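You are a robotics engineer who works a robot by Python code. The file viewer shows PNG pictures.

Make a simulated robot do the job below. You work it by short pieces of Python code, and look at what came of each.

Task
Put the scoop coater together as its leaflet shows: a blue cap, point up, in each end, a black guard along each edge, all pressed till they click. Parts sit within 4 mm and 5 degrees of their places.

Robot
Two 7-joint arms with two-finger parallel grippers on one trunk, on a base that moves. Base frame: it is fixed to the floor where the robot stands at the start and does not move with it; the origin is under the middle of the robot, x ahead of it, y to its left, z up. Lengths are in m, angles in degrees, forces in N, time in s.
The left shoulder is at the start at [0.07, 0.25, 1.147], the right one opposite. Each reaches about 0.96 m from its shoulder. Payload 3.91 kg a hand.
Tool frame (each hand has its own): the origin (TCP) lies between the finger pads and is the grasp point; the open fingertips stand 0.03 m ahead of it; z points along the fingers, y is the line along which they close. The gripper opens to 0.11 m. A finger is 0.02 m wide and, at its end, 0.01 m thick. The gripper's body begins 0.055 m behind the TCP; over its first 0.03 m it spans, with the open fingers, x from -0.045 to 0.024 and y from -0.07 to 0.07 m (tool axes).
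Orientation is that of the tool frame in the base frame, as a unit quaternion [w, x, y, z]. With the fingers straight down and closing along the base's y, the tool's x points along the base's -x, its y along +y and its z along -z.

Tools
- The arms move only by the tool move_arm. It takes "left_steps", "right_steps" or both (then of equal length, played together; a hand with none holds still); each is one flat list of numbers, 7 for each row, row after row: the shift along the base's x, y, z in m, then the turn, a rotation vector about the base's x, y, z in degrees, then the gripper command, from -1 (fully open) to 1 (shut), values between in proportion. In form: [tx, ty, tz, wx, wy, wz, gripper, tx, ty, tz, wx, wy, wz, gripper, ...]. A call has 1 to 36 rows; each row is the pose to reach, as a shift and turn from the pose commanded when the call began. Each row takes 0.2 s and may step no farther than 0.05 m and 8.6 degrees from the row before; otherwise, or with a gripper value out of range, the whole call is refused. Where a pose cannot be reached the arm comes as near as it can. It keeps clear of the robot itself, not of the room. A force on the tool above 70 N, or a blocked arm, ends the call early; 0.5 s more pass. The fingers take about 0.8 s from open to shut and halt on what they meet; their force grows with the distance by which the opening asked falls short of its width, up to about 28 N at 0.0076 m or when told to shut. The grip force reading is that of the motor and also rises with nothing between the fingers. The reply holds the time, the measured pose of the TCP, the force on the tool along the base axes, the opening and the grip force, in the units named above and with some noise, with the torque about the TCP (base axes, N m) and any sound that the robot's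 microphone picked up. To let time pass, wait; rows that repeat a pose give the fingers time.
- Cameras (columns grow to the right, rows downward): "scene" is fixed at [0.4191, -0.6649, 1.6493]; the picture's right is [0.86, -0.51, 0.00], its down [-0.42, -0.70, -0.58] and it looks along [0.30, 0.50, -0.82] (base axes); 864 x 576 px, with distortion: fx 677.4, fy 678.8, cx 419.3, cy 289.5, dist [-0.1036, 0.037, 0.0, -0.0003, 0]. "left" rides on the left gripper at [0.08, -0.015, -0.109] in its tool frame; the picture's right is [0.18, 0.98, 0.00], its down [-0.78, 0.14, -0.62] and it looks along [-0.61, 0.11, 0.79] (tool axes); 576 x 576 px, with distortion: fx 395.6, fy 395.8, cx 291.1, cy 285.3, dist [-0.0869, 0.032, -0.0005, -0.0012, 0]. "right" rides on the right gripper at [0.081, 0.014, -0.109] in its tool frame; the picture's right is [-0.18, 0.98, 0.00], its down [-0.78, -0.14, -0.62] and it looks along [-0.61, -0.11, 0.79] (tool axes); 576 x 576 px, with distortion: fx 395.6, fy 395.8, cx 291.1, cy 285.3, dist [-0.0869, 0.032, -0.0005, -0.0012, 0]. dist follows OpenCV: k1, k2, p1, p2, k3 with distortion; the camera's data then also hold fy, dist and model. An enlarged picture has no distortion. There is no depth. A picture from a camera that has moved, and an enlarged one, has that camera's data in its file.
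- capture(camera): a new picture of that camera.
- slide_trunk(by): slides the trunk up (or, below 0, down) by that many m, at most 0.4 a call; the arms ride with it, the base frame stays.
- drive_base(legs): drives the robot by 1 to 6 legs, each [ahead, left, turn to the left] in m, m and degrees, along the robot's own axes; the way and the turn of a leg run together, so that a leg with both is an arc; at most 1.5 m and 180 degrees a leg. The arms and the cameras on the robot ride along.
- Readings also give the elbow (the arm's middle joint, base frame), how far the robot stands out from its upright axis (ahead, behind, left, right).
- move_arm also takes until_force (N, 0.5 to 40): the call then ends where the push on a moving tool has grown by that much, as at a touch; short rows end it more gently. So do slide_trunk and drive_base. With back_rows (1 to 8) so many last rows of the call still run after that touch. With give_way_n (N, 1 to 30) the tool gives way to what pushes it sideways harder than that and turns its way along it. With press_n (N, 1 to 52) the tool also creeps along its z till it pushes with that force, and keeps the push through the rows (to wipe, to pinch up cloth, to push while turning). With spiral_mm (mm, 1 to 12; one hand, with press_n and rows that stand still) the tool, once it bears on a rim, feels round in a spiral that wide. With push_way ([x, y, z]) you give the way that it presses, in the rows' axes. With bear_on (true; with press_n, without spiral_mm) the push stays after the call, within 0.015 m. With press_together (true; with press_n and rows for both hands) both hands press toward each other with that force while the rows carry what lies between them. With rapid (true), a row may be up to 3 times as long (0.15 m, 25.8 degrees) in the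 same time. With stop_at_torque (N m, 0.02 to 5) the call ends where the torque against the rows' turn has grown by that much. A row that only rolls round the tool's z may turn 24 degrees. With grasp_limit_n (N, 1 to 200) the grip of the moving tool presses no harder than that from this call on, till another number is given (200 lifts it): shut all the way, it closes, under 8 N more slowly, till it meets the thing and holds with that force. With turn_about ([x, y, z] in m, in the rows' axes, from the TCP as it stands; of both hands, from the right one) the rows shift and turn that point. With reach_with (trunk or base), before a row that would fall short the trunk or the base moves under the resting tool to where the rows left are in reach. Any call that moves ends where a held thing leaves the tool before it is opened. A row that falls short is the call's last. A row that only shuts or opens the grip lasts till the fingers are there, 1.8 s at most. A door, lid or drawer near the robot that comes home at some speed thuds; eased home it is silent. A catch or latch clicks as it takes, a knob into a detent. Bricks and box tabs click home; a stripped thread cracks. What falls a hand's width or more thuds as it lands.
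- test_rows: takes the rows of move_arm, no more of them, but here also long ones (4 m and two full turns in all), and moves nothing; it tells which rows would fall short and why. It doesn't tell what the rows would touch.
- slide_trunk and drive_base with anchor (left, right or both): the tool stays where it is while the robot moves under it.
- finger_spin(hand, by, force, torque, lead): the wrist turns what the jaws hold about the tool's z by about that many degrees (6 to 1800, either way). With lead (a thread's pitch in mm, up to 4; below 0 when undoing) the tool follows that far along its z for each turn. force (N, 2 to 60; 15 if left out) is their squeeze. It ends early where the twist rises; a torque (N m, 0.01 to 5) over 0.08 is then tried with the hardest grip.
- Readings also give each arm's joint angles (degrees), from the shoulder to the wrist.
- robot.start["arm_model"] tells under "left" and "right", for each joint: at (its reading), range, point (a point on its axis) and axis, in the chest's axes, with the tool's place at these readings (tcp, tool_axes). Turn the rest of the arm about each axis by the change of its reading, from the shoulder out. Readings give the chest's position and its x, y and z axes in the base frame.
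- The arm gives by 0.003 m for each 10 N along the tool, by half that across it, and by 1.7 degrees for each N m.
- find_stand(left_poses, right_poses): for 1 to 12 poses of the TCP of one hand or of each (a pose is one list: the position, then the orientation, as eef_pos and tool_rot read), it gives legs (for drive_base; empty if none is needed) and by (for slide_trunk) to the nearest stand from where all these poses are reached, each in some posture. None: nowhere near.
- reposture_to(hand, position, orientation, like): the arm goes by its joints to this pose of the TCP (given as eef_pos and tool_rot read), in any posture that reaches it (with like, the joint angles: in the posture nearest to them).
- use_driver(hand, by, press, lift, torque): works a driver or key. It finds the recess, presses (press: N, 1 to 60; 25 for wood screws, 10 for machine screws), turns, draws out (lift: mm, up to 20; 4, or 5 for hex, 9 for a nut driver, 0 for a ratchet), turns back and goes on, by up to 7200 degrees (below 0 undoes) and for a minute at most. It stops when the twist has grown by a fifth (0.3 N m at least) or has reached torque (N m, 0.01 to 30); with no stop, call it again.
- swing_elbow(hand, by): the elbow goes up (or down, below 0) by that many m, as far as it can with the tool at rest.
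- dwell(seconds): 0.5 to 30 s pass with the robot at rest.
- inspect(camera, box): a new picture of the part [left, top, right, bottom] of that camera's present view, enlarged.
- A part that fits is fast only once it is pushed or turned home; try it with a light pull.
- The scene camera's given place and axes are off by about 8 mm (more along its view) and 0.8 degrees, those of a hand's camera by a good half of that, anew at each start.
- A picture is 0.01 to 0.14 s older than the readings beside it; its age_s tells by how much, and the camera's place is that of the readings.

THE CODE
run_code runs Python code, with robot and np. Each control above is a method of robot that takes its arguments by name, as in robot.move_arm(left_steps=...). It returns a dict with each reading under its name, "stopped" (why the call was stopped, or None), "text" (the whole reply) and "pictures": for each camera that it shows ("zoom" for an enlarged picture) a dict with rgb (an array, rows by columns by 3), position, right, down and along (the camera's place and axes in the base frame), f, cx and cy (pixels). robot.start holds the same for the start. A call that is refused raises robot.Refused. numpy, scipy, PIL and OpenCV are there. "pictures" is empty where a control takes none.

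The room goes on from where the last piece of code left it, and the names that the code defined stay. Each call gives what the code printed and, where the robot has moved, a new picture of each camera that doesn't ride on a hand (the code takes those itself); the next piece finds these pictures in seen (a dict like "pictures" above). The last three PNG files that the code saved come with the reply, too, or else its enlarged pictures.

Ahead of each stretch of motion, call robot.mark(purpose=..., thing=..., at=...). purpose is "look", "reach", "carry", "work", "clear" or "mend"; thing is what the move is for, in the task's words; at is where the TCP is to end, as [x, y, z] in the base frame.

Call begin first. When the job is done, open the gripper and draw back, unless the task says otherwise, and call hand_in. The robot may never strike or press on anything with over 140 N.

Request:
begin()

```text
The code runs in /workdir/runs/start0.
time: 0.0
left_eef_pos: [0.573, 0.0749, 1.105]
left_tool_rot: [-0.001, -0.001, 1.0, 0.001]
left_wrist_force: [-0.2, -0.7, -0.1]
left_wrist_torque: [0.02, 0.03, 0.01]
left_finger_gap: 0.1103
left_finger_force: 0.1
left_joint angles: [92.7, 24.5, -71.2, 95.1, -85.7, 109.6, -108.2]
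left_elbow: [0.4427, 0.4009, 1.1745]
right_eef_pos: [0.4181, -0.3988, 1.0867]
right_tool_rot: [-0.002, 0.0, 1.0, 0.0]
right_wrist_force: [0.0, -0.5, -0.3]
right_wrist_torque: [-0.03, -0.02, 0.0]
right_finger_gap: 0.1101
right_finger_force: 0.1
right_joint angles: [67.6, 75.9, -41.3, 124.1, -79.0, 115.1, -131.6]
right_elbow: [0.1767, -0.6371, 1.1198]
trunk travel left (down, up): [-0.582, 0.358]
robot x, y, heading: [0.0025, 0.0018, 0.2]
stands out: [0.623, 0.29, 0.475, 0.717]
chest position: [0.0048, -0.0006, 1.1469]
chest axes: [[1.0, 0.0, -0.0035], [0.0, 1.0, 0.0012], [0.0035, -0.0012, 1.0]]
at 0 s; pictures: scene
```

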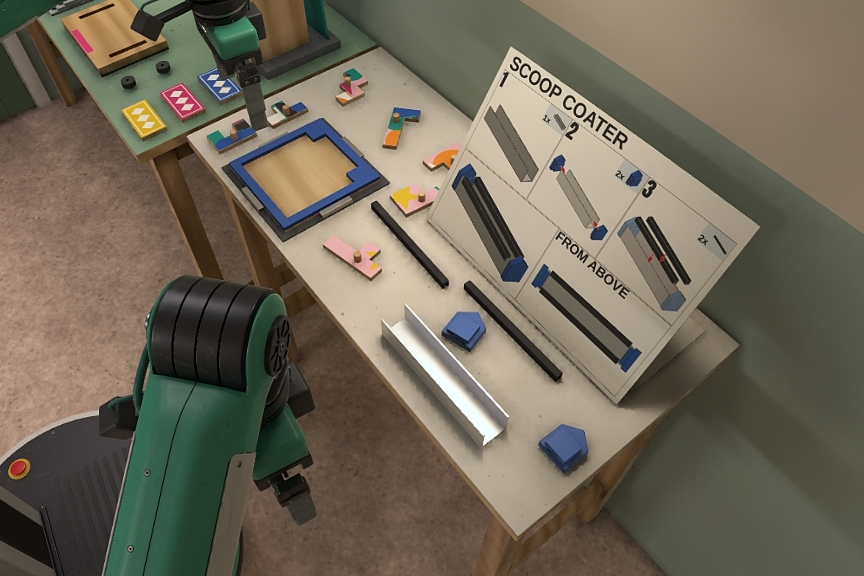

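```python
from PIL import Image
import json
def save(p,n): Image.fromarray(p['rgb']).save(n)
print(robot.start.keys())
print({k:(v if k!='rgb' else v.shape) for k,v in robot.start['pictures']['scene'].items()})
r=robot.inspect(camera='scene',box=[420,40,770,410]); save(r['pictures']['zoom'],'a.png'); print(r['text'])
r=robot.inspect(camera='scene',box=[360,270,610,490]); save(r['pictures']['zoom'],'b.png')
print({k:(v if k!='rgb' else v.shape) for k,v in r['pictures']['zoom'].items()})
print(robot.start['arm_model'])
```

```text
dict_keys(['stopped', 'text', 'time', 'left_eef_pos', 'left_tool_rot', 'left_wrist_force', 'left_wrist_torque', 'left_finger_gap', 'left_finger_force', 'left_joint angles', 'left_elbow', 'right_eef_pos', 'right_tool_rot', 'right_wrist_force', 'right_wrist_torque', 'right_finger_gap', 'right_finger_force', 'right_joint angles', 'right_elbow', 'trunk travel left (down, up)', 'robot x, y, heading', 'stands out', 'chest position', 'chest axes', 'pictures', 'arm_model'])
{'position': array([ 0.4191, -0.6649,  1.6493]), 'right': array([ 0.8592, -0.5116,  0.    ]), 'down': array([-0.4171, -0.7004, -0.5792]), 'along': array([ 0.2964,  0.4977, -0.8152]), 'f': 677.4, 'cx': 419.3, 'cy': 289.5, 'fy': 678.8, 'dist': array([-0.1036,  0.037 ,  0.    , -0.0003,  0.    ]), 'model': 'radial', 'age_s': 0.033, 'rgb': (576, 864, 3)}
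1.50 times; it has an f, cx and cy of its own
{'position': array([ 0.4191, -0.6649,  1.6493]), 'right': array([ 0.8592, -0.5116,  0.    ]), 'down': array([-0.4171, -0.7004, -0.5792]), 'along': array([ 0.2964,  0.4977, -0.8152]), 'f': 1748.1, 'cx': 258.8, 'cy': 50.5, 'age_s': 0.033, 'rgb': (576, 864, 3)}
{'left': {'at': [92.74, 24.51, -71.16, 95.13, -85.66, 109.58, -108.24], 'range': [[-66.0, 170.0], [-23.0, 147.0], [-147.0, 147.0], [2.0, 144.0], [-164.0, 164.0], [-115.0, 115.0], [-172.0, 172.0]], 'point': [[0.0659, 0.1758, 0.0004], [0.0659, 0.2514, 0.0003], [0.175, 0.3012, 0.0058], [0.4369, 0.4001, 0.0256], [0.4904, 0.301, 0.0672], [0.564, 0.0759, 0.1522], [0.5644, 0.0759, 0.0972]], 'axis': [[0.0, -1.0, 0.0012], [-0.0513, 0.0012, 0.9987], [-0.9087, -0.4149, -0.0461], [0.1823, -0.2949, -0.938], [-0.2928, 0.8944, -0.3381], [0.9498, 0.313, 0.0054], [-0.0062, 0.0014, 1.0]], 'slides': [False, False, False, False, False, False, False], 'tcp': [0.5652, 0.0757, -0.0378], 'tool_axes': [[-1.0, 0.0, -0.0062], [0.0, 1.0, -0.0014], [0.0062, -0.0014, -1.0]]}, 'right': {'at': [67.62, 75.85, -41.34, 124.13, -78.95, 115.08, -131.58], 'range': [[-66.0, 170.0], [-23.0, 147.0], [-147.0, 147.0], [2.0, 144.0], [-164.0, 164.0], [-115.0, 115.0], [-172.0, 172.0]], 'point': [[0.0659, -0.173, 0.0008], [0.0659, -0.2486, 0.0009], [0.0931, -0.365, -0.0101], [0.174, -0.6333, -0.0265], [0.2585, -0.5672, 0.0276], [0.409, -0.3966, 0.1348], [0.4094, -0.3966, 0.0798]], 'axis': [[0.0, -1.0, 0.0012], [-0.3774, -0.0011, -0.926], [0.2264, -0.9698, -0.0911], [-0.4249, -0.1824, 0.8867], [0.5985, 0.6783, 0.4263], [-0.748, 0.6637, -0.0058], [0.0062, -0.0017, -1.0]], 'slides': [False, False, False, False, False, False, False], 'tcp': [0.4102, -0.3969, -0.0552], 'tool_axes': [[-1.0, 0.0, -0.0062], [0.0, 1.0, -0.0017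], [0.0062, -0.0017, -1.0]]}}
at 0 s; pictures: a.png, b.png
```

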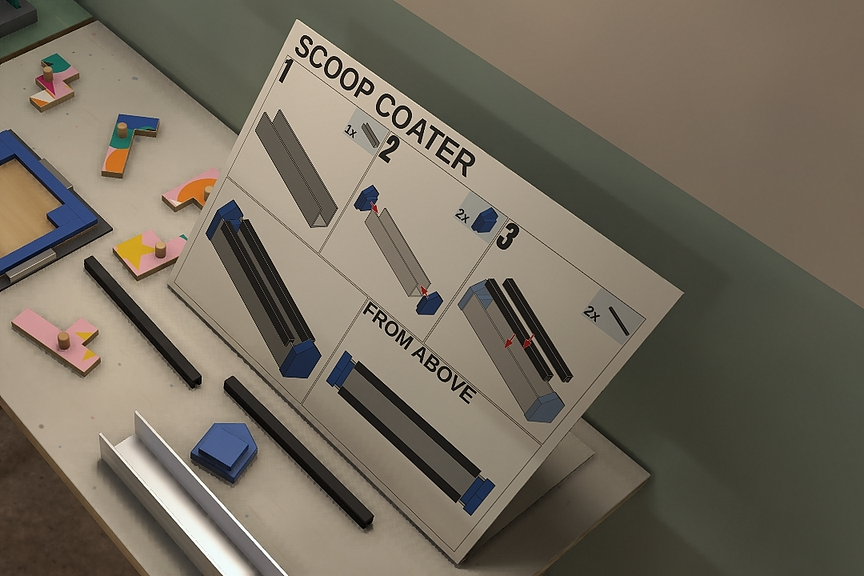

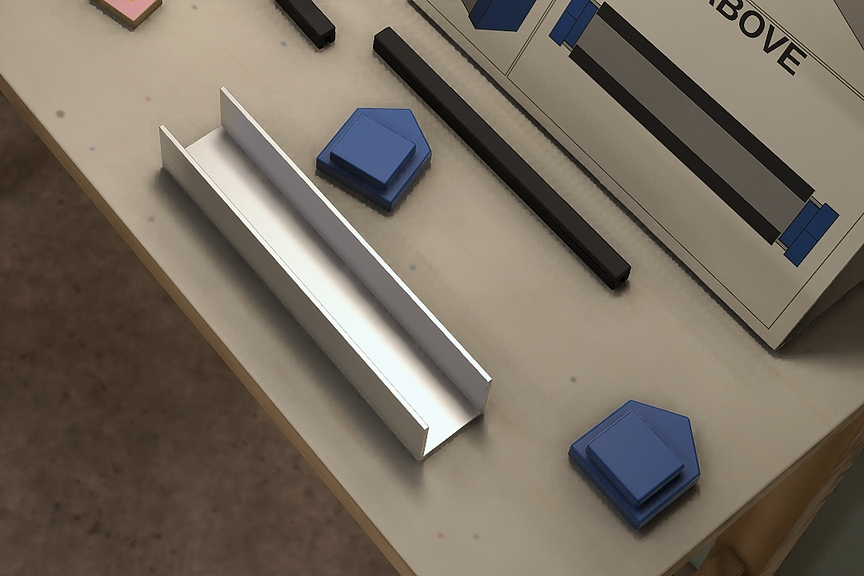

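```python
r=robot.inspect(camera='scene',box=[530,130,650,250]); save(r['pictures']['zoom'],'a.png')
r=robot.inspect(camera='scene',box=[600,200,720,320]); save(r['pictures']['zoom'],'b.png')
r=robot.inspect(camera='scene',box=[430,155,560,290]); save(r['pictures']['zoom'],'c.png')
```

```text
at 0 s; pictures: a.png, b.png, c.png
```

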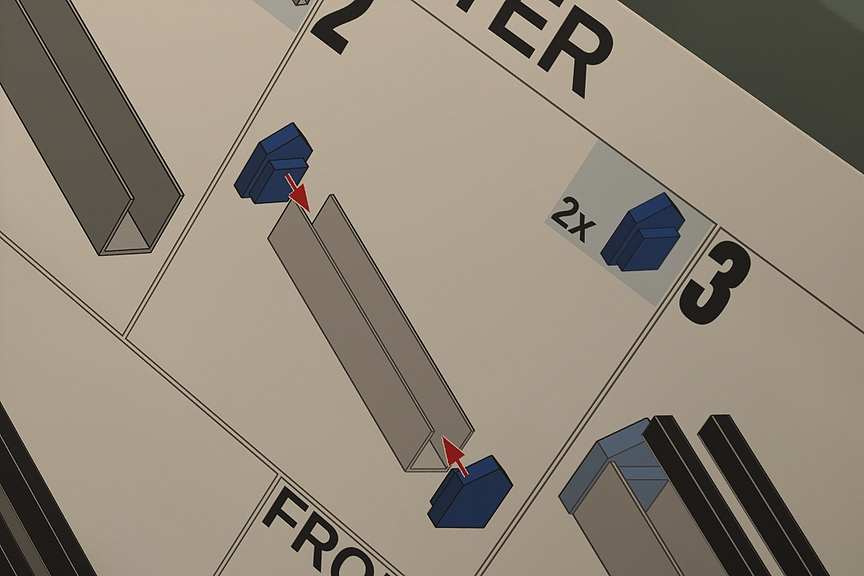

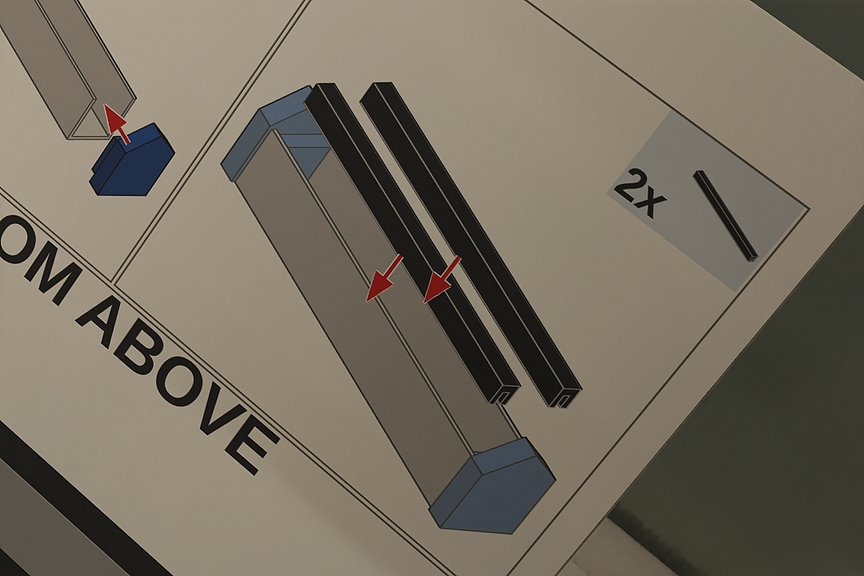

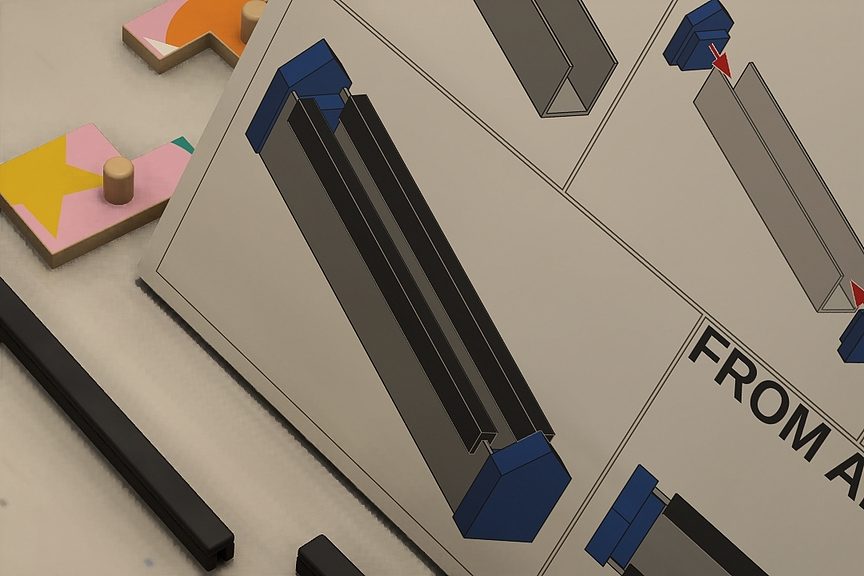

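```python
Z={}
for n,b in dict(a=[430,300,500,360],b=[530,415,600,480],c=[420,260,500,310]).items():
    r=robot.inspect(camera='scene',box=b); save(r['pictures']['zoom'],n+'.png'); Z[n]=r['pictures']['zoom']; print({k:v for k,v in Z[n].items() if k in('f','cx','cy')})
```

```text
{'f': 6499.7, 'cx': -7.5, 'cy': -101.0}
{'f': 5820.0, 'cx': -834.9, 'cy': -1082.8}
{'f': 7298.9, 'cx': -7.6, 'cy': 336.5}
at 0 s; pictures: a.png, b.png, c.png
```

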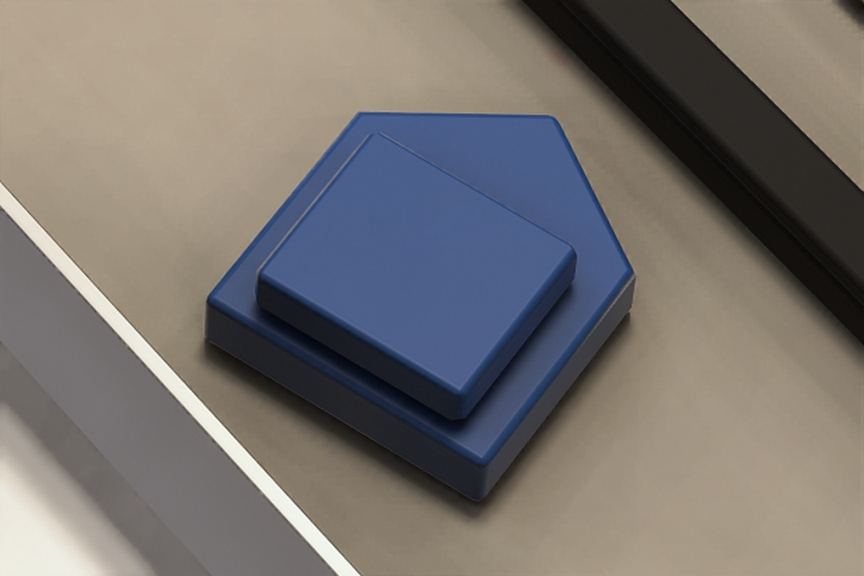

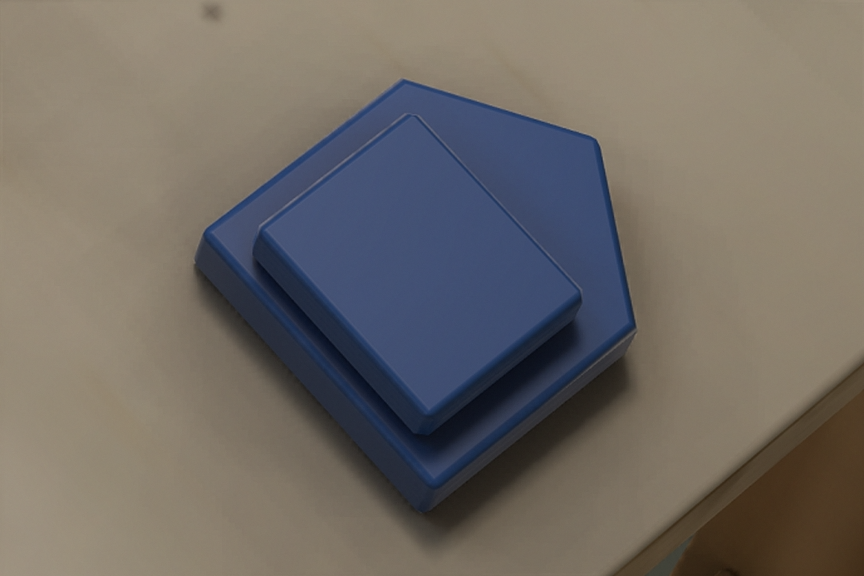

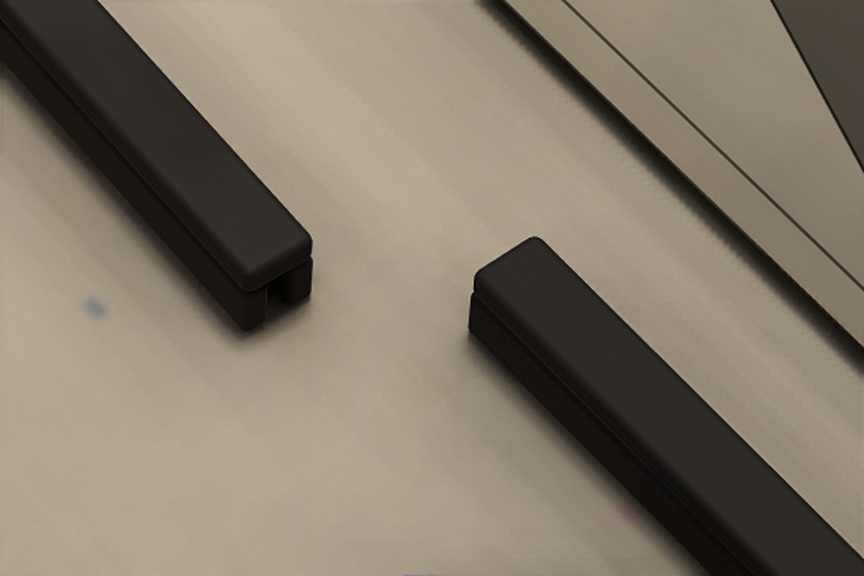

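```python
P0={}
for c in ('left','right'):
    P0[c]=robot.capture(camera=c)['pictures'][c]; save(P0[c],c+'.png'); print({k:v for k,v in P0[c].items() if k!='rgb'})
r=robot.inspect(camera='scene',box=[470,350,580,450]); save(r['pictures']['zoom'],'a.png'); Z['d']=r['pictures']['zoom'];print({k:v for k,v in Z['d'].items() if k in('f','cx','cy')})
```

```text
{'position': array([0.4937, 0.0587, 1.2147]), 'right': array([-0.1779,  0.9841,  0.0026]), 'down': array([0.7765, 0.1387, 0.6147]), 'along': array([ 0.6046,  0.1114, -0.7888]), 'f': 395.6, 'cx': 291.1, 'cy': 285.3, 'fy': 395.8, 'dist': array([-0.0869,  0.032 , -0.0005, -0.0012,  0.    ]), 'model': 'radial', 'age_s': 0.03}
{'position': array([ 0.3378, -0.3847,  1.1977]), 'right': array([1.784e-01, 9.840e-01, 5.000e-04]), 'down': array([ 0.776 , -0.141 ,  0.6148]), 'along': array([ 0.605 , -0.1092, -0.7887]), 'f': 395.6, 'cx': 291.1, 'cy': 285.3, 'fy': 395.8, 'dist': array([-0.0869,  0.032 , -0.0005, -0.0012,  0.    ]), 'model': 'radial', 'age_s': 0.043}
{'f': 3841.5, 'cx': -172.9, 'cy': -343.0}
at 0 s; pictures: left.png, right.png, a.png
```

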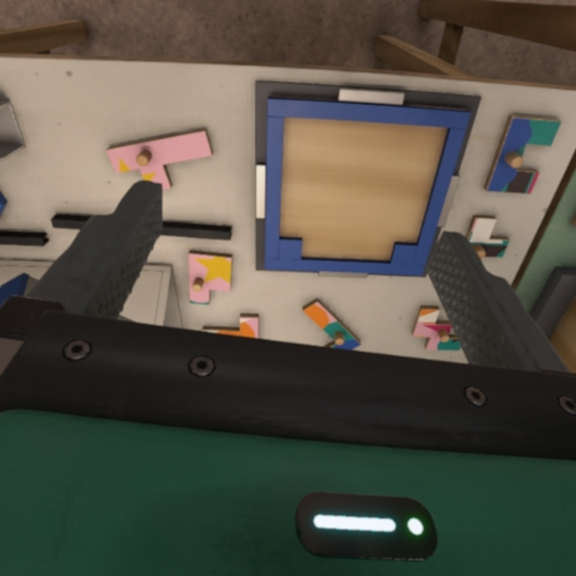

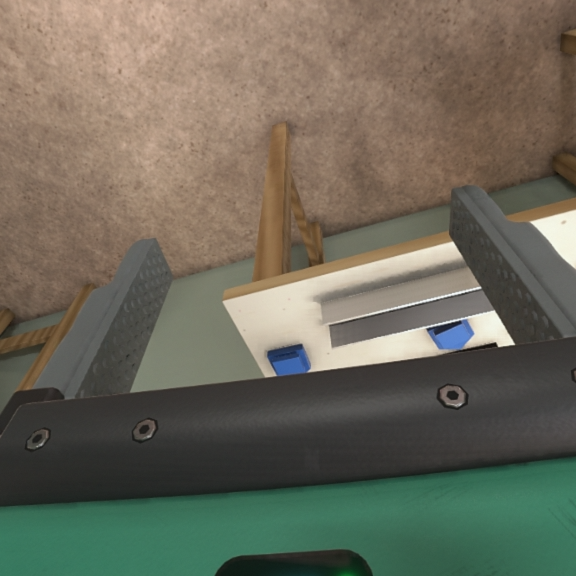

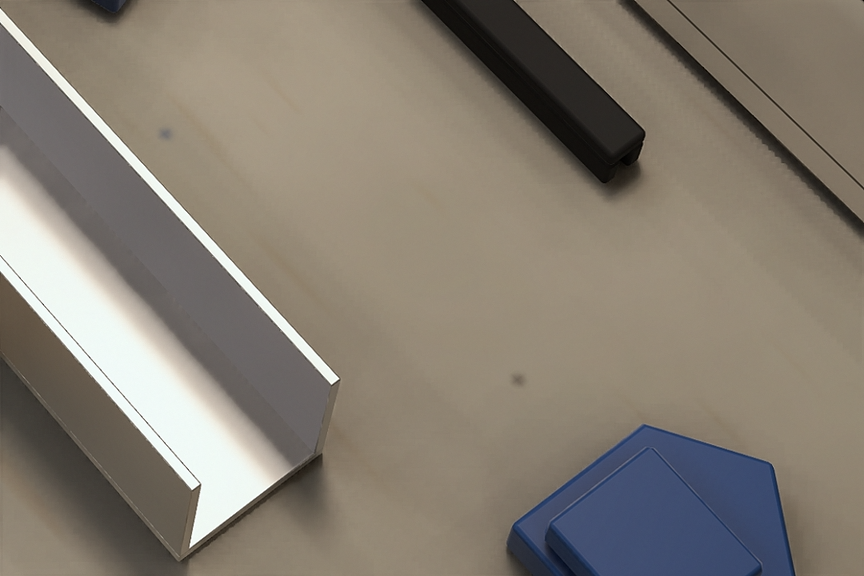

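```python
import cv2
from scipy.spatial.transform import Rotation as Rot
np.set_printoptions(precision=4,suppress=True)
def ray(p,uv):
    u,v=uv
    fy=p.get('fy',p['f'])
    if p.get('dist') is not None and np.any(p['dist']):
        K=np.array([[p['f'],0,p['cx']],[0,fy,p['cy']],[0,0,1]])
        x,y=cv2.undistortPointsIter(np.array([[[u,v]]],float),K,np.array(p['dist']),None,None,(3,50,1e-9))[0,0]
    else:
        x,y=(u-p['cx'])/p['f'],(v-p['cy'])/fy
    d=p['along']+x*p['right']+y*p['down']
    return np.array(p['position']),d/np.linalg.norm(d)
def onz(p,uv,z):
    o,d=ray(p,uv); return o+d*(z-o[2])/d[2]
def tri(*obs):
    A=np.zeros((3,3));b=np.zeros(3);R=[ray(p,uv) for p,uv in obs]
    for o,d in R:
        M=np.eye(3)-np.outer(d,d);A+=M;b+=M@o
    X=np.linalg.solve(A,b)
    return X,[round(float(np.linalg.norm(np.cross(X-o,d))),4) for o,d in R]
def proj(p,X):
    X=np.atleast_2d(X)-p['position']
    x=X@p['right']/(X@p['along']);y=X@p['down']/(X@p['along'])
    if p.get('dist') is not None:
        k1,k2,p1,p2,k3=p['dist'];r2=x*x+y*y;k=1+k1*r2+k2*r2**2
        x,y=x*k+2*p1*x*y+p2*(r2+2*x*x),y*k+p1*(r2+2*y*y)+2*p2*x*y
    return np.c_[p['f']*x+p['cx'],p.get('fy',p['f'])*y+p['cy']]
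def zoom(cam,box,n):
    p=robot.inspect(camera=cam,box=[int(b) for b in box])['pictures']['zoom']; Z[n]=p; save(p,n+'.png'); return p
zoom('right',[210,270,370,390],'r1');zoom('left',[0,80,240,260],'l1');zoom('scene',[310,180,480,350],'s1')
S=robot.start['pictures']['scene']
print(tri((S,(517,538)),(P0['right'],(224,300))))
print(tri((S,(357,254)),(P0['left'],(143,158))))
for n in ('r1','l1','s1'): print(Z[n]['rgb'].shape,Z[n]['f'])
```

```text
(array([ 0.6399, -0.5298,  0.8097]), [0.0041, 0.0041])
(array([ 0.6621, -0.061 ,  0.8311]), [0.0061, 0.0061])
(576, 576, 3) 1410.5
(576, 576, 3) 894.5
(576, 864, 3) 2289.1
at 0 s; pictures: r1.png, l1.png, s1.png
```

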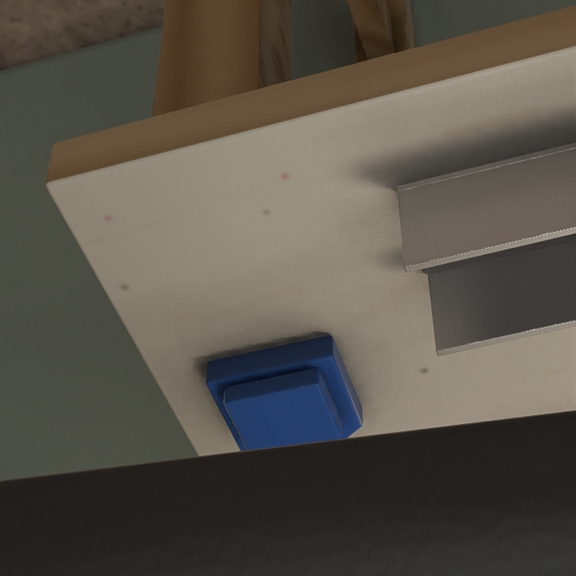

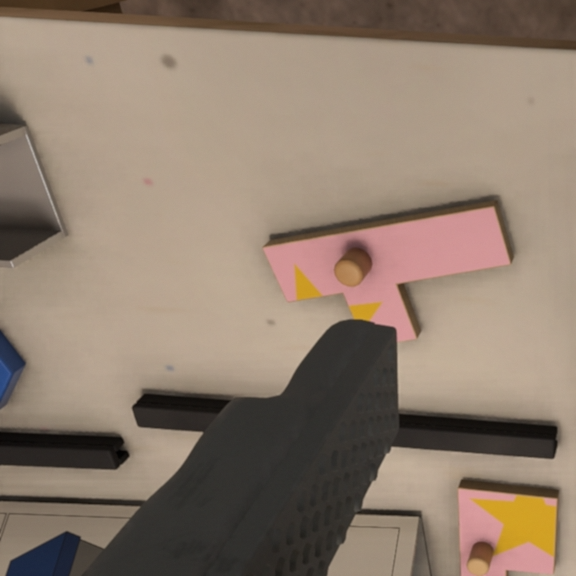

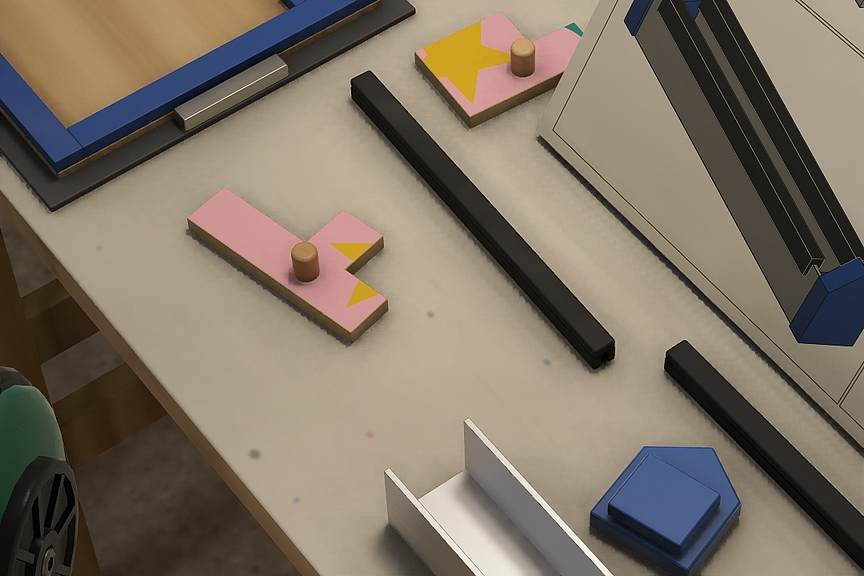

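```python
zoom('scene',[440,390,620,550],'s2');zoom('scene',[370,295,520,455],'s3')
for a,b in [((254,454),(168,61)),((370,435),(148,181)),((297,499),(88,60)),((430,314),(270,322)),((547,362),(169,368)),((99,247),(531,100))]:
    print(tri((Z['s1'],a),(Z['l1'],b)))
print(tri((Z['d'],(518,380)),(Z['r1'],(424,370))))
print('trough',tri((Z['d'],(180,560)),(Z['r1'],(398,187))),tri((Z['d'],(193,490)),(Z['r1'],(405,267))),tri((Z['d'],(340,379)),(Z['r1'],(438,355))))
```

```text
(array([ 0.5972, -0.1344,  0.812 ]), [0.0056, 0.0056])
(array([ 0.6463, -0.1513,  0.8109]), [0.0051, 0.0051])
(array([ 0.6023, -0.1652,  0.8129]), [0.0056, 0.0056])
(array([ 0.7029, -0.1067,  0.8099]), [0.0044, 0.0044])
(array([ 0.7351, -0.1576,  0.8108]), [0.0038, 0.0038])
(array([0.5873, 0.0083, 0.8086]), [0.0065, 0.0065])
(array([ 0.7592, -0.4121,  0.8129]), [0.0053, 0.0053])
trough (array([ 0.6664, -0.4087,  0.8094]), [0.0041, 0.0041]) (array([ 0.6656, -0.409 ,  0.8515]), [0.0043, 0.0043]) (array([ 0.7087, -0.4036,  0.8527]), [0.0049, 0.0049])
at 0 s; pictures: s2.png, s3.png
```

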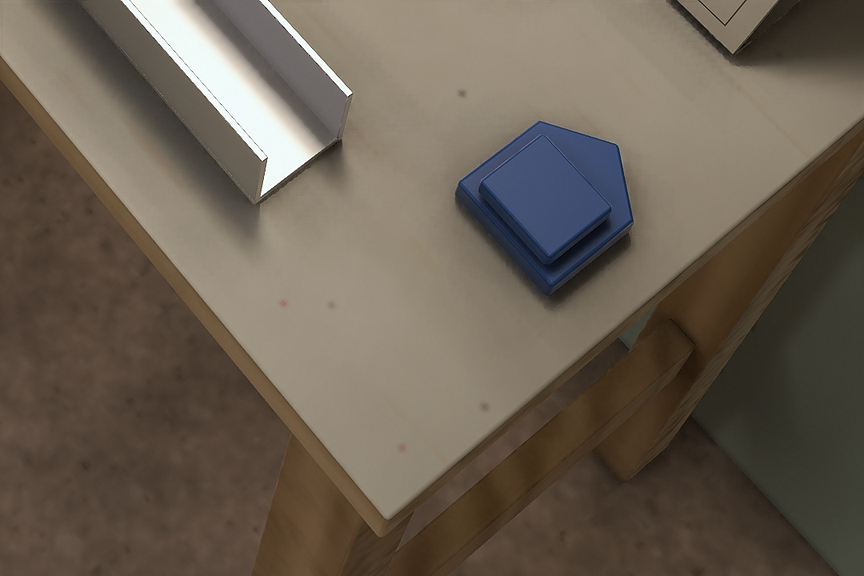

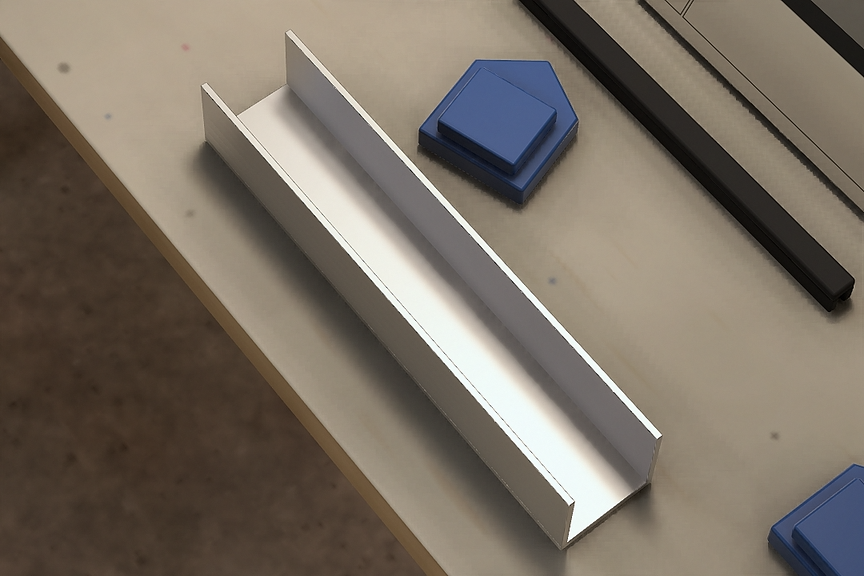

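```python
T=0.81
def hgt(p,bot,top,z=T):
    B=onz(p,bot,z);o,d=ray(p,top); t=np.dot(B[:2]-o[:2],d[:2])/np.dot(d[:2],d[:2]); return B,(o+t*d)-B
s=Z['s3']
print(hgt(s,(562,548),(569,505)),hgt(s,(651,484),(662,435)),hgt(s,(205,141),(201,85)))
H=0.042
tc=[onz(s,u,T+H) for u in [(569,505),(662,435),(290,30),(201,85)]];print(np.array(tc),[np.linalg.norm(tc[i]-tc[i-1]) for i in range(4)])
print('wall',np.linalg.norm(onz(Z['d'],(193,490),T+H)-onz(Z['d'],(201,484),T+H)))
for n,bot,top,pl,pg in [('a',(481,502),(484,463),[(206,301),(484,466),(637,274),(556,115),(359,111)],[(257,274),(463,396),(578,249),(375,130)]),('b',(424,514),(432,486),[(202,234),(432,486),(637,329),(597,138),(403,78)],[(258,229),(426,418),(583,294),(412,112)])]:
    print(n,hgt(Z[n],bot,top))
    c=[onz(Z[n],u,T+.012) for u in pl];print(np.array(c),[round(np.linalg.norm(c[i]-c[i-1]),4) for i in range(5)])
    for h in (.020,.022,.024):
        c=[onz(Z[n],u,T+h) for u in pg];print(np.array(c),[round(np.linalg.norm(c[i]-c[i-1]),4) for i in range(4)])
print('guard',hgt(Z['c'],(246,333),(247,285)))
for u in [(247,285),(312,238),(474,275),(537,235)]: print(onz(Z['c'],u,T+.014))
for u in [(351,81),(371,70)]: print(onz(Z['s1'],u,T+.014))
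for u in [(613,157),(646,133)]: print(onz(Z['d'],u,T+.014))
print('leaflet',onz(S,(428,221),T),onz(S,(617,404),T),onz(S,(704,329),T))
print('table',[onz(S,u,T) for u in [(517,538),(739,345),(380,47),(188,137)]])
```

```text
(array([ 0.6642, -0.4121,  0.81  ]), array([-0.0003,  0.0003,  0.0387])) (array([ 0.7064, -0.4083,  0.81  ]), array([-0.0004,  0.0004,  0.0422])) (array([ 0.6365, -0.1935,  0.81  ]), array([ 0.0003, -0.0001,  0.0417]))
[[ 0.6629 -0.4129  0.852 ]
 [ 0.7061 -0.4078  0.852 ]
 [ 0.6798 -0.1891  0.852 ]
 [ 0.6368 -0.1938  0.852 ]] [np.float64(0.22063847585300705), np.float64(0.043577410363072305), np.float64(0.22029149419956237), np.float64(0.04327407687734233)]
wall 0.0023205876124085057
a (array([ 0.7304, -0.2841,  0.81  ]), array([-0.0002,  0.0002,  0.0113]))
[[ 0.7096 -0.2395  0.822 ]
 [ 0.7297 -0.2846  0.822 ]
 [ 0.7677 -0.2686  0.822 ]
 [ 0.7731 -0.2385  0.822 ]
 [ 0.7476 -0.2225  0.822 ]] [np.float64(0.0417), np.float64(0.0494), np.float64(0.0413), np.float64(0.0305), np.float64(0.03)]
[[ 0.7158 -0.2435  0.83  ]
 [ 0.7305 -0.2768  0.83  ]
 [ 0.7592 -0.2642  0.83  ]
 [ 0.7447 -0.2309  0.83  ]] [np.float64(0.0315), np.float64(0.0364), np.float64(0.0313), np.float64(0.0363)]
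[[ 0.7151 -0.2445  0.832 ]
 [ 0.7298 -0.2778  0.832 ]
 [ 0.7584 -0.2652  0.832 ]
 [ 0.7439 -0.232   0.832 ]] [np.float64(0.0314), np.float64(0.0363), np.float64(0.0312), np.float64(0.0362)]
[[ 0.7143 -0.2456  0.834 ]
 [ 0.729  -0.2787  0.834 ]
 [ 0.7575 -0.2662  0.834 ]
 [ 0.7431 -0.233   0.834 ]] [np.float64(0.0314), np.float64(0.0363), np.float64(0.0312), np.float64(0.0362)]
b (array([ 0.736, -0.497,  0.81 ]), array([-0.0003,  0.0007,  0.0105]))
[[ 0.7296 -0.448   0.822 ]
 [ 0.7351 -0.4967  0.822 ]
 [ 0.7762 -0.4931  0.822 ]
 [ 0.7903 -0.4663  0.822 ]
 [ 0.7711 -0.4434  0.822 ]] [np.float64(0.0417), np.float64(0.049), np.float64(0.0413), np.float64(0.0304), np.float64(0.0299)]
[[ 0.7342 -0.4537  0.83  ]
 [ 0.7376 -0.4897  0.83  ]
 [ 0.7693 -0.4865  0.83  ]
 [ 0.7654 -0.4506  0.83  ]] [np.float64(0.0314), np.float64(0.0361), np.float64(0.0319), np.float64(0.0361)]
[[ 0.7334 -0.4542  0.832 ]
 [ 0.7368 -0.4901  0.832 ]
 [ 0.7685 -0.4869  0.832 ]
 [ 0.7646 -0.4511  0.832 ]] [np.float64(0.0313), np.float64(0.0361), np.float64(0.0318), np.float64(0.036)]
[[ 0.7327 -0.4548  0.834 ]
 [ 0.7361 -0.4906  0.834 ]
 [ 0.7676 -0.4873  0.834 ]
 [ 0.7637 -0.4517  0.834 ]] [np.float64(0.0312), np.float64(0.036), np.float64(0.0317), np.float64(0.0359)]
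guard (array([ 0.7553, -0.1703,  0.81  ]), array([-0.0002,  0.0001,  0.0116]))
[ 0.7542 -0.1716  0.824 ]
[ 0.7663 -0.1694  0.824 ]
[ 0.7823 -0.1864  0.824 ]
[ 0.7936 -0.1851  0.824 ]
[0.7394 0.0284 0.824 ]
[0.7512 0.0298 0.824 ]
[ 0.8064 -0.3852  0.824 ]
[ 0.8172 -0.384   0.824 ]
leaflet [ 0.8069 -0.0417  0.81  ] [ 0.8589 -0.4564  0.81  ] [ 1.051  -0.4306  0.81  ]
table [array([ 0.6367, -0.5328,  0.81  ]), array([ 1.0766, -0.4784,  0.81  ]), array([0.9693, 0.4181, 0.81  ]), array([0.5339, 0.3617, 0.81  ])]
at 0 s; pictures: none, as the robot has not moved
```

```python
r=robot.capture(camera='left'); print(r.keys(), r['text'])
for i in range(4):
    p=robot.capture(camera='left')['pictures']['left']; print(p['position'],p['along'])
# leaflet top corners: lie in planes across the ends of the base line
A=onz(S,(428,221),T);B=onz(S,(617,404),T);e=(A-B)/np.linalg.norm(A-B);nrm=np.array([e[1],-e[0],0])
for P,uv in ((A,(512,47)),(B,(759,227))):
    o,d=ray(S,uv);X=o+d*((P-o)@e)/(d@e);print(X,(X-P)@nrm,X[2]-T)
zoom('scene',[230,390,340,535],'h1');zoom('scene',[125,0,290,135],'h2');zoom('scene',[590,280,750,420],'h3')
```

```text
dict_keys(['stopped', 'text', 'taken', 'pictures']) taken
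[0.4937 0.0587 1.2147] [ 0.6046  0.1114 -0.7888]
[0.4937 0.0587 1.2147] [ 0.6046  0.1114 -0.7888]
[0.4937 0.0587 1.2147] [ 0.6046  0.1114 -0.7888]
[0.4937 0.0587 1.2147] [ 0.6046  0.1114 -0.7888]
[ 0.9537 -0.0233  1.0788] 0.14799436388112838 0.2687763599922839
[ 1.0073 -0.4378  1.0745] 0.14956222182035814 0.26454226804624903
at 0 s; pictures: h1.png, h2.png, h3.png
```

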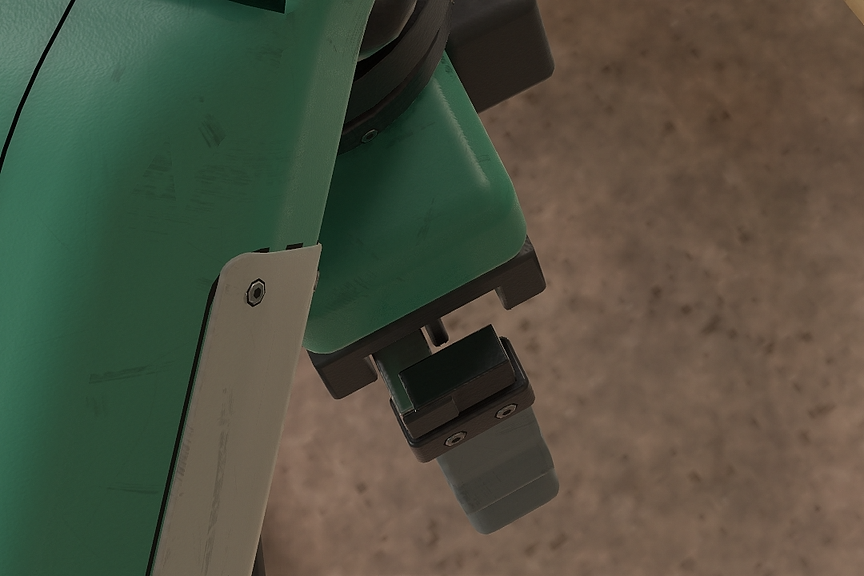

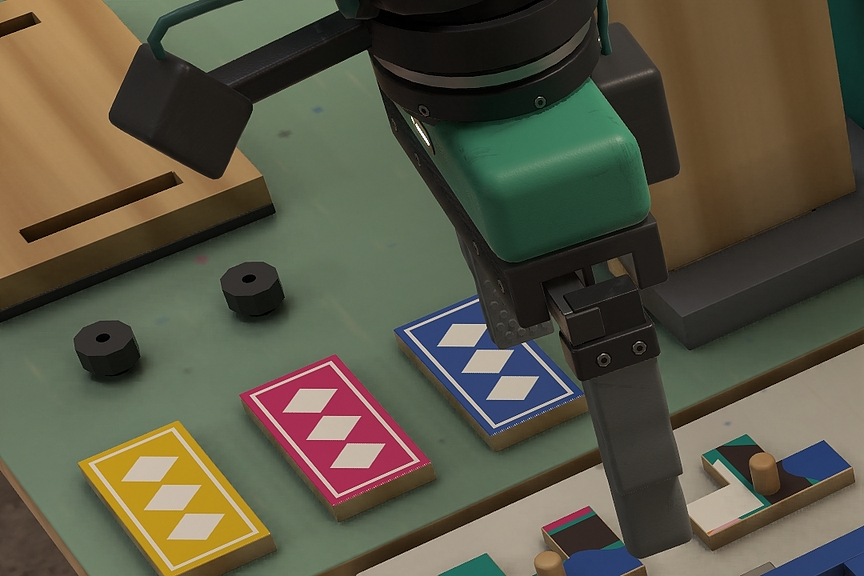

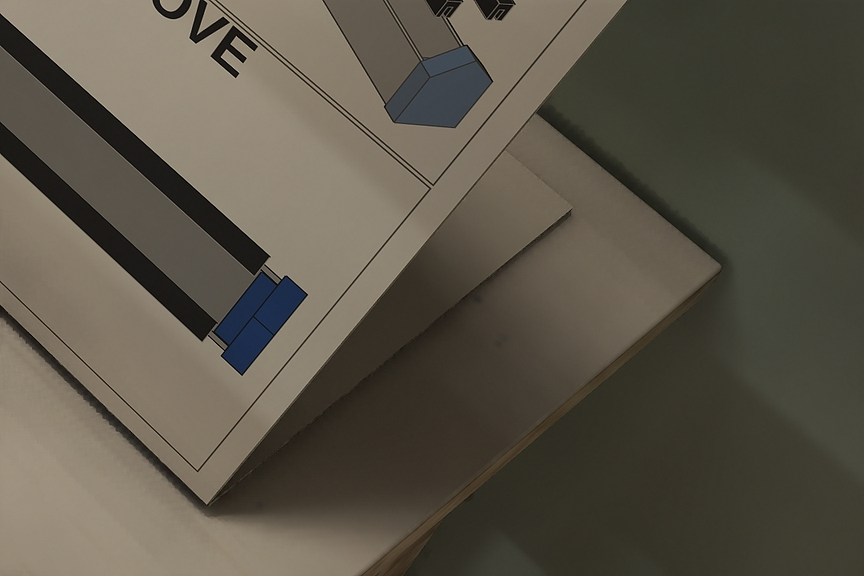

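```python
from scipy.spatial.transform import Slerp
def q2R(q): return Rot.from_quat([q[1],q[2],q[3],q[0]])
def R2q(R): x,y,z,w=R.as_quat(); return [w,x,y,z]
DOWN=Rot.from_matrix(np.diag([-1.,1,-1]))
def Rz(a): return Rot.from_euler('z',a,degrees=True)
def ori(yaw,lean=0,roll=0):
    # lean>0: wrist leans toward the yaw direction (away from the camera side)
    return Rz(yaw)*Rot.from_euler('x',roll,degrees=True)*Rot.from_euler('y',lean,degrees=True)*DOWN
last=robot.start
def pose(h,r=None):
    r=r or last; return np.array(r[h+'_eef_pos']),q2R(r[h+'_tool_rot'])
def gcmd(w): return float(np.clip(1-2*w/0.11,-1,1))
def row(p0,R0,p,R,g): return list(map(float,np.r_[p-p0,(R*R0.inv()).as_rotvec(degrees=True),g]))
TH=6.8; EX=Rz(TH).apply([1,0,0]);EY=Rz(TH).apply([0,1,0]);EZ=np.array([0,0,1.]);C0=np.array([0.6714,-0.3009,T])
def tf(x,y,z): return C0+x*EX+y*EY+z*EZ
def tcp(pt,R,d): return np.array(pt)-d*R.apply([0,0,1])
seq={'right':[([0.756,-0.470,.90],ori(6.4,12)),([0.756,-0.470,.842],ori(6.4,12)),(tf(0.02,-.17,.09),ori(TH,-33)),(tf(-.04,-.17,.03),ori(TH,-78)),(tf(-.02,-.17,.04),ori(TH,12)),(tf(0,-.16,.06),ori(TH-45,12)),(tf(0,-.12,.04),ori(TH-90,12)),(tf(0.13,0,.1),ori(TH-90,0)),(tf(0.13,0,.035),ori(TH-90,0)),(tf(0.02,0,.08),ori(TH-90,0))],
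'left':[([0.745,-0.252,.90],ori(23.5,12)),([0.745,-0.252,.842],ori(23.5,12)),(tf(0.02,.12,.12),ori(TH,-33)),(tf(-.04,.16,.03),ori(TH,-78)),(tf(-.02,.16,.04),ori(TH,12)),(tf(0,.16,.06),ori(TH+45,12)),(tf(0,.12,.04),ori(TH+90,12)),(tf(0.11,.22,.1),ori(TH+90,0)),(tf(0.11,.22,.035),ori(TH+90,0)),(tf(-0.02,0,.08),ori(TH+90,0))]}
def test_from(bx,by,bh):
    for h in seq:
        p0,R0=pose(h);rows=[]
        for p,R in seq[h]:
            rows+=row(p0,R0,Rz(-bh).apply(np.array(p)-[bx,by,0]),Rz(-bh)*R,-1)
        print(bx,by,bh,h,robot.test_rows(**{h+'_steps':rows})['text'])
test_from(0.12,-0.33,6.8);test_from(0.17,-0.33,6.8);test_from(0.12,-0.25,0)
```

```text
0.12 -0.33 6.8 right right hand would fall short: row 4, 5 (row 4: joint 5 at its end (1 is at the shoulder); short by 0.052 m and 28.0 degrees; another posture of the arm reaches the last pose; with reach_with the robot looks for a place from which the rows are in reach)
0.12 -0.33 6.8 left left hand would fall short: row 4, 5 (row 4: joint 3, 5 at its end (1 is at the shoulder); short by 0.038 m and 15.0 degrees; another posture of the arm reaches the last pose; with reach_with the robot looks for a place from which the rows are in reach)
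0.17 -0.33 6.8 right right hand would fall short: row 4, 5, 10 (row 4: joint 5 at its end (1 is at the shoulder); short by 0.056 m and 30.0 degrees; another posture of the arm reaches the last pose; with reach_with the robot looks for a place from which the rows are in reach)
0.17 -0.33 6.8 left left hand would fall short: row 4, 5 (row 4: joint 3, 5 at its end (1 is at the shoulder); short by 0.039 m and 16.0 degrees; another posture of the arm reaches the last pose; with reach_with the robot looks for a place from which the rows are in reach)
0.12 -0.25 0 right right hand would fall short: row 4, 5 (row 4: joint 5 at its end (1 is at the shoulder); short by 0.05 m and 27.0 degrees; another posture of the arm reaches the last pose; with reach_with the robot looks for a place from which the rows are in reach)
0.12 -0.25 0 left left hand would fall short: row 4 (row 4: joint 3, 5 at its end (1 is at the shoulder); short by 0.008 m and 3.0 degrees; another posture of the arm reaches the last pose; with reach_with the robot looks for a place from which the rows are in reach)
at 0 s; pictures: scene
```

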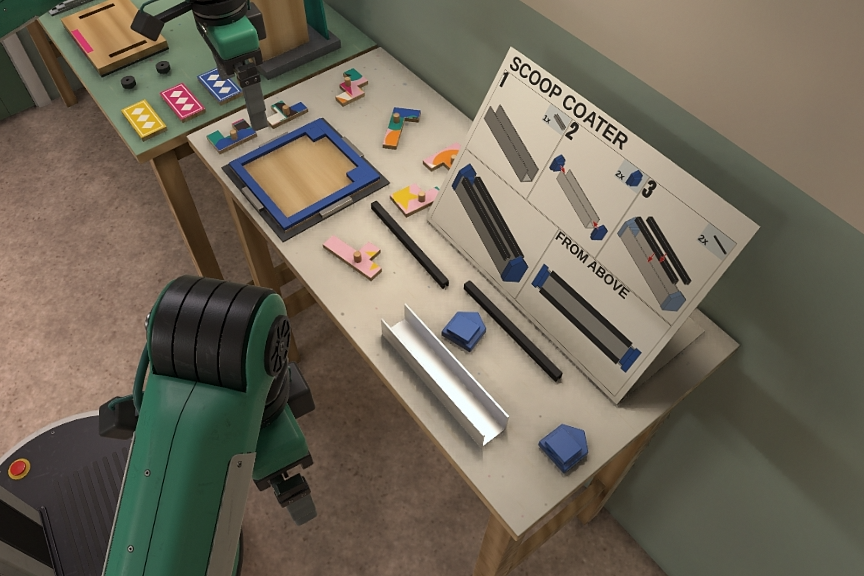

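```python
def mkseq(al,yr):
    return {'right':[([0.756,-0.470,.90],ori(6.4,al)),([0.756,-0.470,.842],ori(6.4,al)),(tf(0.02,-.17,.09),ori(TH+yr/2,al-45)),(tf(-.04,-.17,.03),ori(TH+yr,al-90)),(tf(-.02,-.17,.04),ori(TH+yr,12)),(tf(0,-.16,.06),ori(TH-45,12)),(tf(0,-.12,.04),ori(TH-90,12)),(tf(0.13,0,.1),ori(TH-90,0)),(tf(0.13,0,.035),ori(TH-90,0)),(tf(0.02,0,.08),ori(TH-90,0))],
'left':[([0.745,-0.252,.90],ori(23.5,al)),([0.745,-0.252,.842],ori(23.5,al)),(tf(0.02,.12,.12),ori(TH-yr/2,al-45)),(tf(-.04,.16,.03),ori(TH-yr,al-90)),(tf(-.02,.16,.04),ori(TH-yr,12)),(tf(0,.16,.06),ori(TH+45,12)),(tf(0,.12,.04),ori(TH+90,12)),(tf(0.11,.22,.1),ori(TH+90,0)),(tf(0.11,.22,.035),ori(TH+90,0)),(tf(-0.02,0,.08),ori(TH+90,0))]}
def test_from(bx,by,bh,dz,seq):
    for h in seq:
        p0,R0=pose(h);rows=[]
        for p,R in seq[h]:
            rows+=row(p0,R0,Rz(-bh).apply(np.array(p)-[bx,by,dz]),Rz(-bh)*R,-1)
        print('  ',h,robot.test_rows(**{h+'_steps':rows})['text'][:150])
for bx,dz,al,yr in [(0.12,-0.1,15,0),(0.12,-0.18,15,0),(0.12,-0.1,25,0),(0.12,0,25,0),(0.12,-0.1,20,15),(0.12,0,25,20)]:
    print(bx,dz,al,yr);test_from(bx,-0.33,6.8,dz,mkseq(al,yr))
```

```text
0.12 -0.1 15 0
   right right hand would fall short: row 4, 5, 10 (row 4: joint 5 at its end (1 is at the shoulder); short by 0.029 m and 16.0 degrees; the last pose is in re
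   left left hand would fall short: row 4 (row 4: joint 3, 5 at its end (1 is at the shoulder); short by 0.008 m and 3.0 degrees; another posture of the arm r
0.12 -0.18 15 0
   right right hand would fall short: row 4, 5 (row 4: joint 4, 5 at its end (1 is at the shoulder); short by 0.014 m and 7.0 degrees; another posture of the a
   left every row is in reach
0.12 -0.1 25 0
   right right hand would fall short: row 4, 10 (row 4: joint 5 at its end (1 is at the shoulder); short by 0.013 m and 7.0 degrees; the last pose is in reach 
   left every row is in reach
0.12 0 25 0
   right right hand would fall short: row 4, 5 (row 4: joint 5 at its end (1 is at the shoulder); short by 0.03 m and 17.0 degrees; another posture of the arm 
   left left hand would fall short: row 4 (row 4: joint 3, 5 at its end (1 is at the shoulder); short by 0.014 m and 5.0 degrees; another posture of the arm r
0.12 -0.1 20 15
   right right hand would fall short: row 4, 5, 10 (row 4: joint 5 at its end (1 is at the shoulder); short by 0.02 m and 11.0 degrees; the last pose is in rea
   left left hand would fall short: row 4, 5 (row 4: joint 5 at its end (1 is at the shoulder); short by 0.028 m and 11.0 degrees; another posture of the arm 
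0.12 0 25 20
   right right hand would fall short: row 4 (row 4: joint 5 at its end (1 is at the shoulder); short by 0.027 m and 15.0 degrees; another posture of the arm re
   left left hand would fall short: row 4, 5 (row 4: joint 5 at its end (1 is at the shoulder); short by 0.038 m and 16.0 degrees; another posture of the arm
at 0 s; pictures: scene
```

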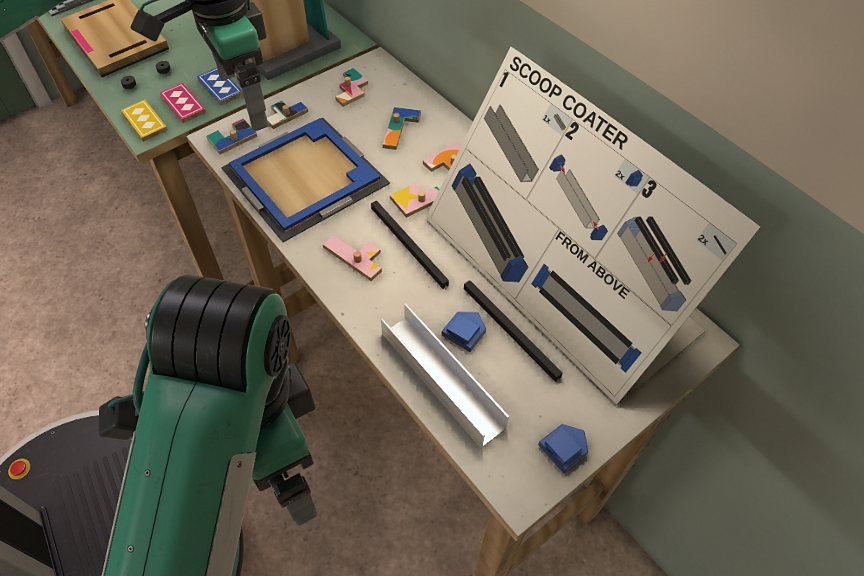

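```python
def test_from(bx,by,bh,dz,seq):
    for h in seq:
        p0,R0=pose(h);rows=[]
        for p,R in seq[h]:
            rows+=row(p0,R0,Rz(-bh).apply(np.array(p)-[bx,by,dz]),Rz(-bh)*R,-1)
        print('  ',h,robot.test_rows(**{h+'_steps':rows})['text'][:250])
for bx,dz,al,yr in [(0.12,-0.15,25,0),(0.08,-0.15,25,0),(0.08,-0.1,25,0),(0.08,-0.2,20,0),(0.12,-0.15,25,-15),(0.08,-0.15,25,-15),(0.08,-0.15,25,15)]:
    print(bx,dz,al,yr);test_from(bx,-0.33,6.8,dz,mkseq(al,yr))
```

```text
0.12 -0.15 25 0
   right right hand would fall short: row 4 (row 4: joint 4, 5 at its end (1 is at the shoulder); short by 0.005 m and 2.0 degrees; another posture of the arm reaches the last pose; with reach_with the robot looks for a place from which the rows are in reach)
   left every row is in reach
0.08 -0.15 25 0
   right right hand would fall short: row 4 (row 4: joint 5 at its end (1 is at the shoulder); short by 0.004 m and 2.0 degrees; another posture of the arm reaches the last pose; with reach_with the robot looks for a place from which the rows are in reach)
   left every row is in reach
0.08 -0.1 25 0
   right right hand would fall short: row 4 (row 4: joint 5 at its end (1 is at the shoulder); short by 0.012 m and 7.0 degrees; another posture of the arm reaches the last pose; with reach_with the robot looks for a place from which the rows are in reach)
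   left every row is in reach
0.08 -0.2 20 0
   right every row is in reach
   left every row is in reach
0.12 -0.15 25 -15
   right every row is in reach
   left every row is in reach
0.08 -0.15 25 -15
   right every row is in reach
   left every row is in reach
0.08 -0.15 25 15
   right every row is in reach
   left left hand would fall short: row 4 (row 4: joint 5 at its end (1 is at the shoulder); short by 0.005 m and 2.0 degrees; another posture of the arm reaches the last pose; with reach_with the robot looks for a place from which the rows are in reach)
at 0 s; pictures: scene
```

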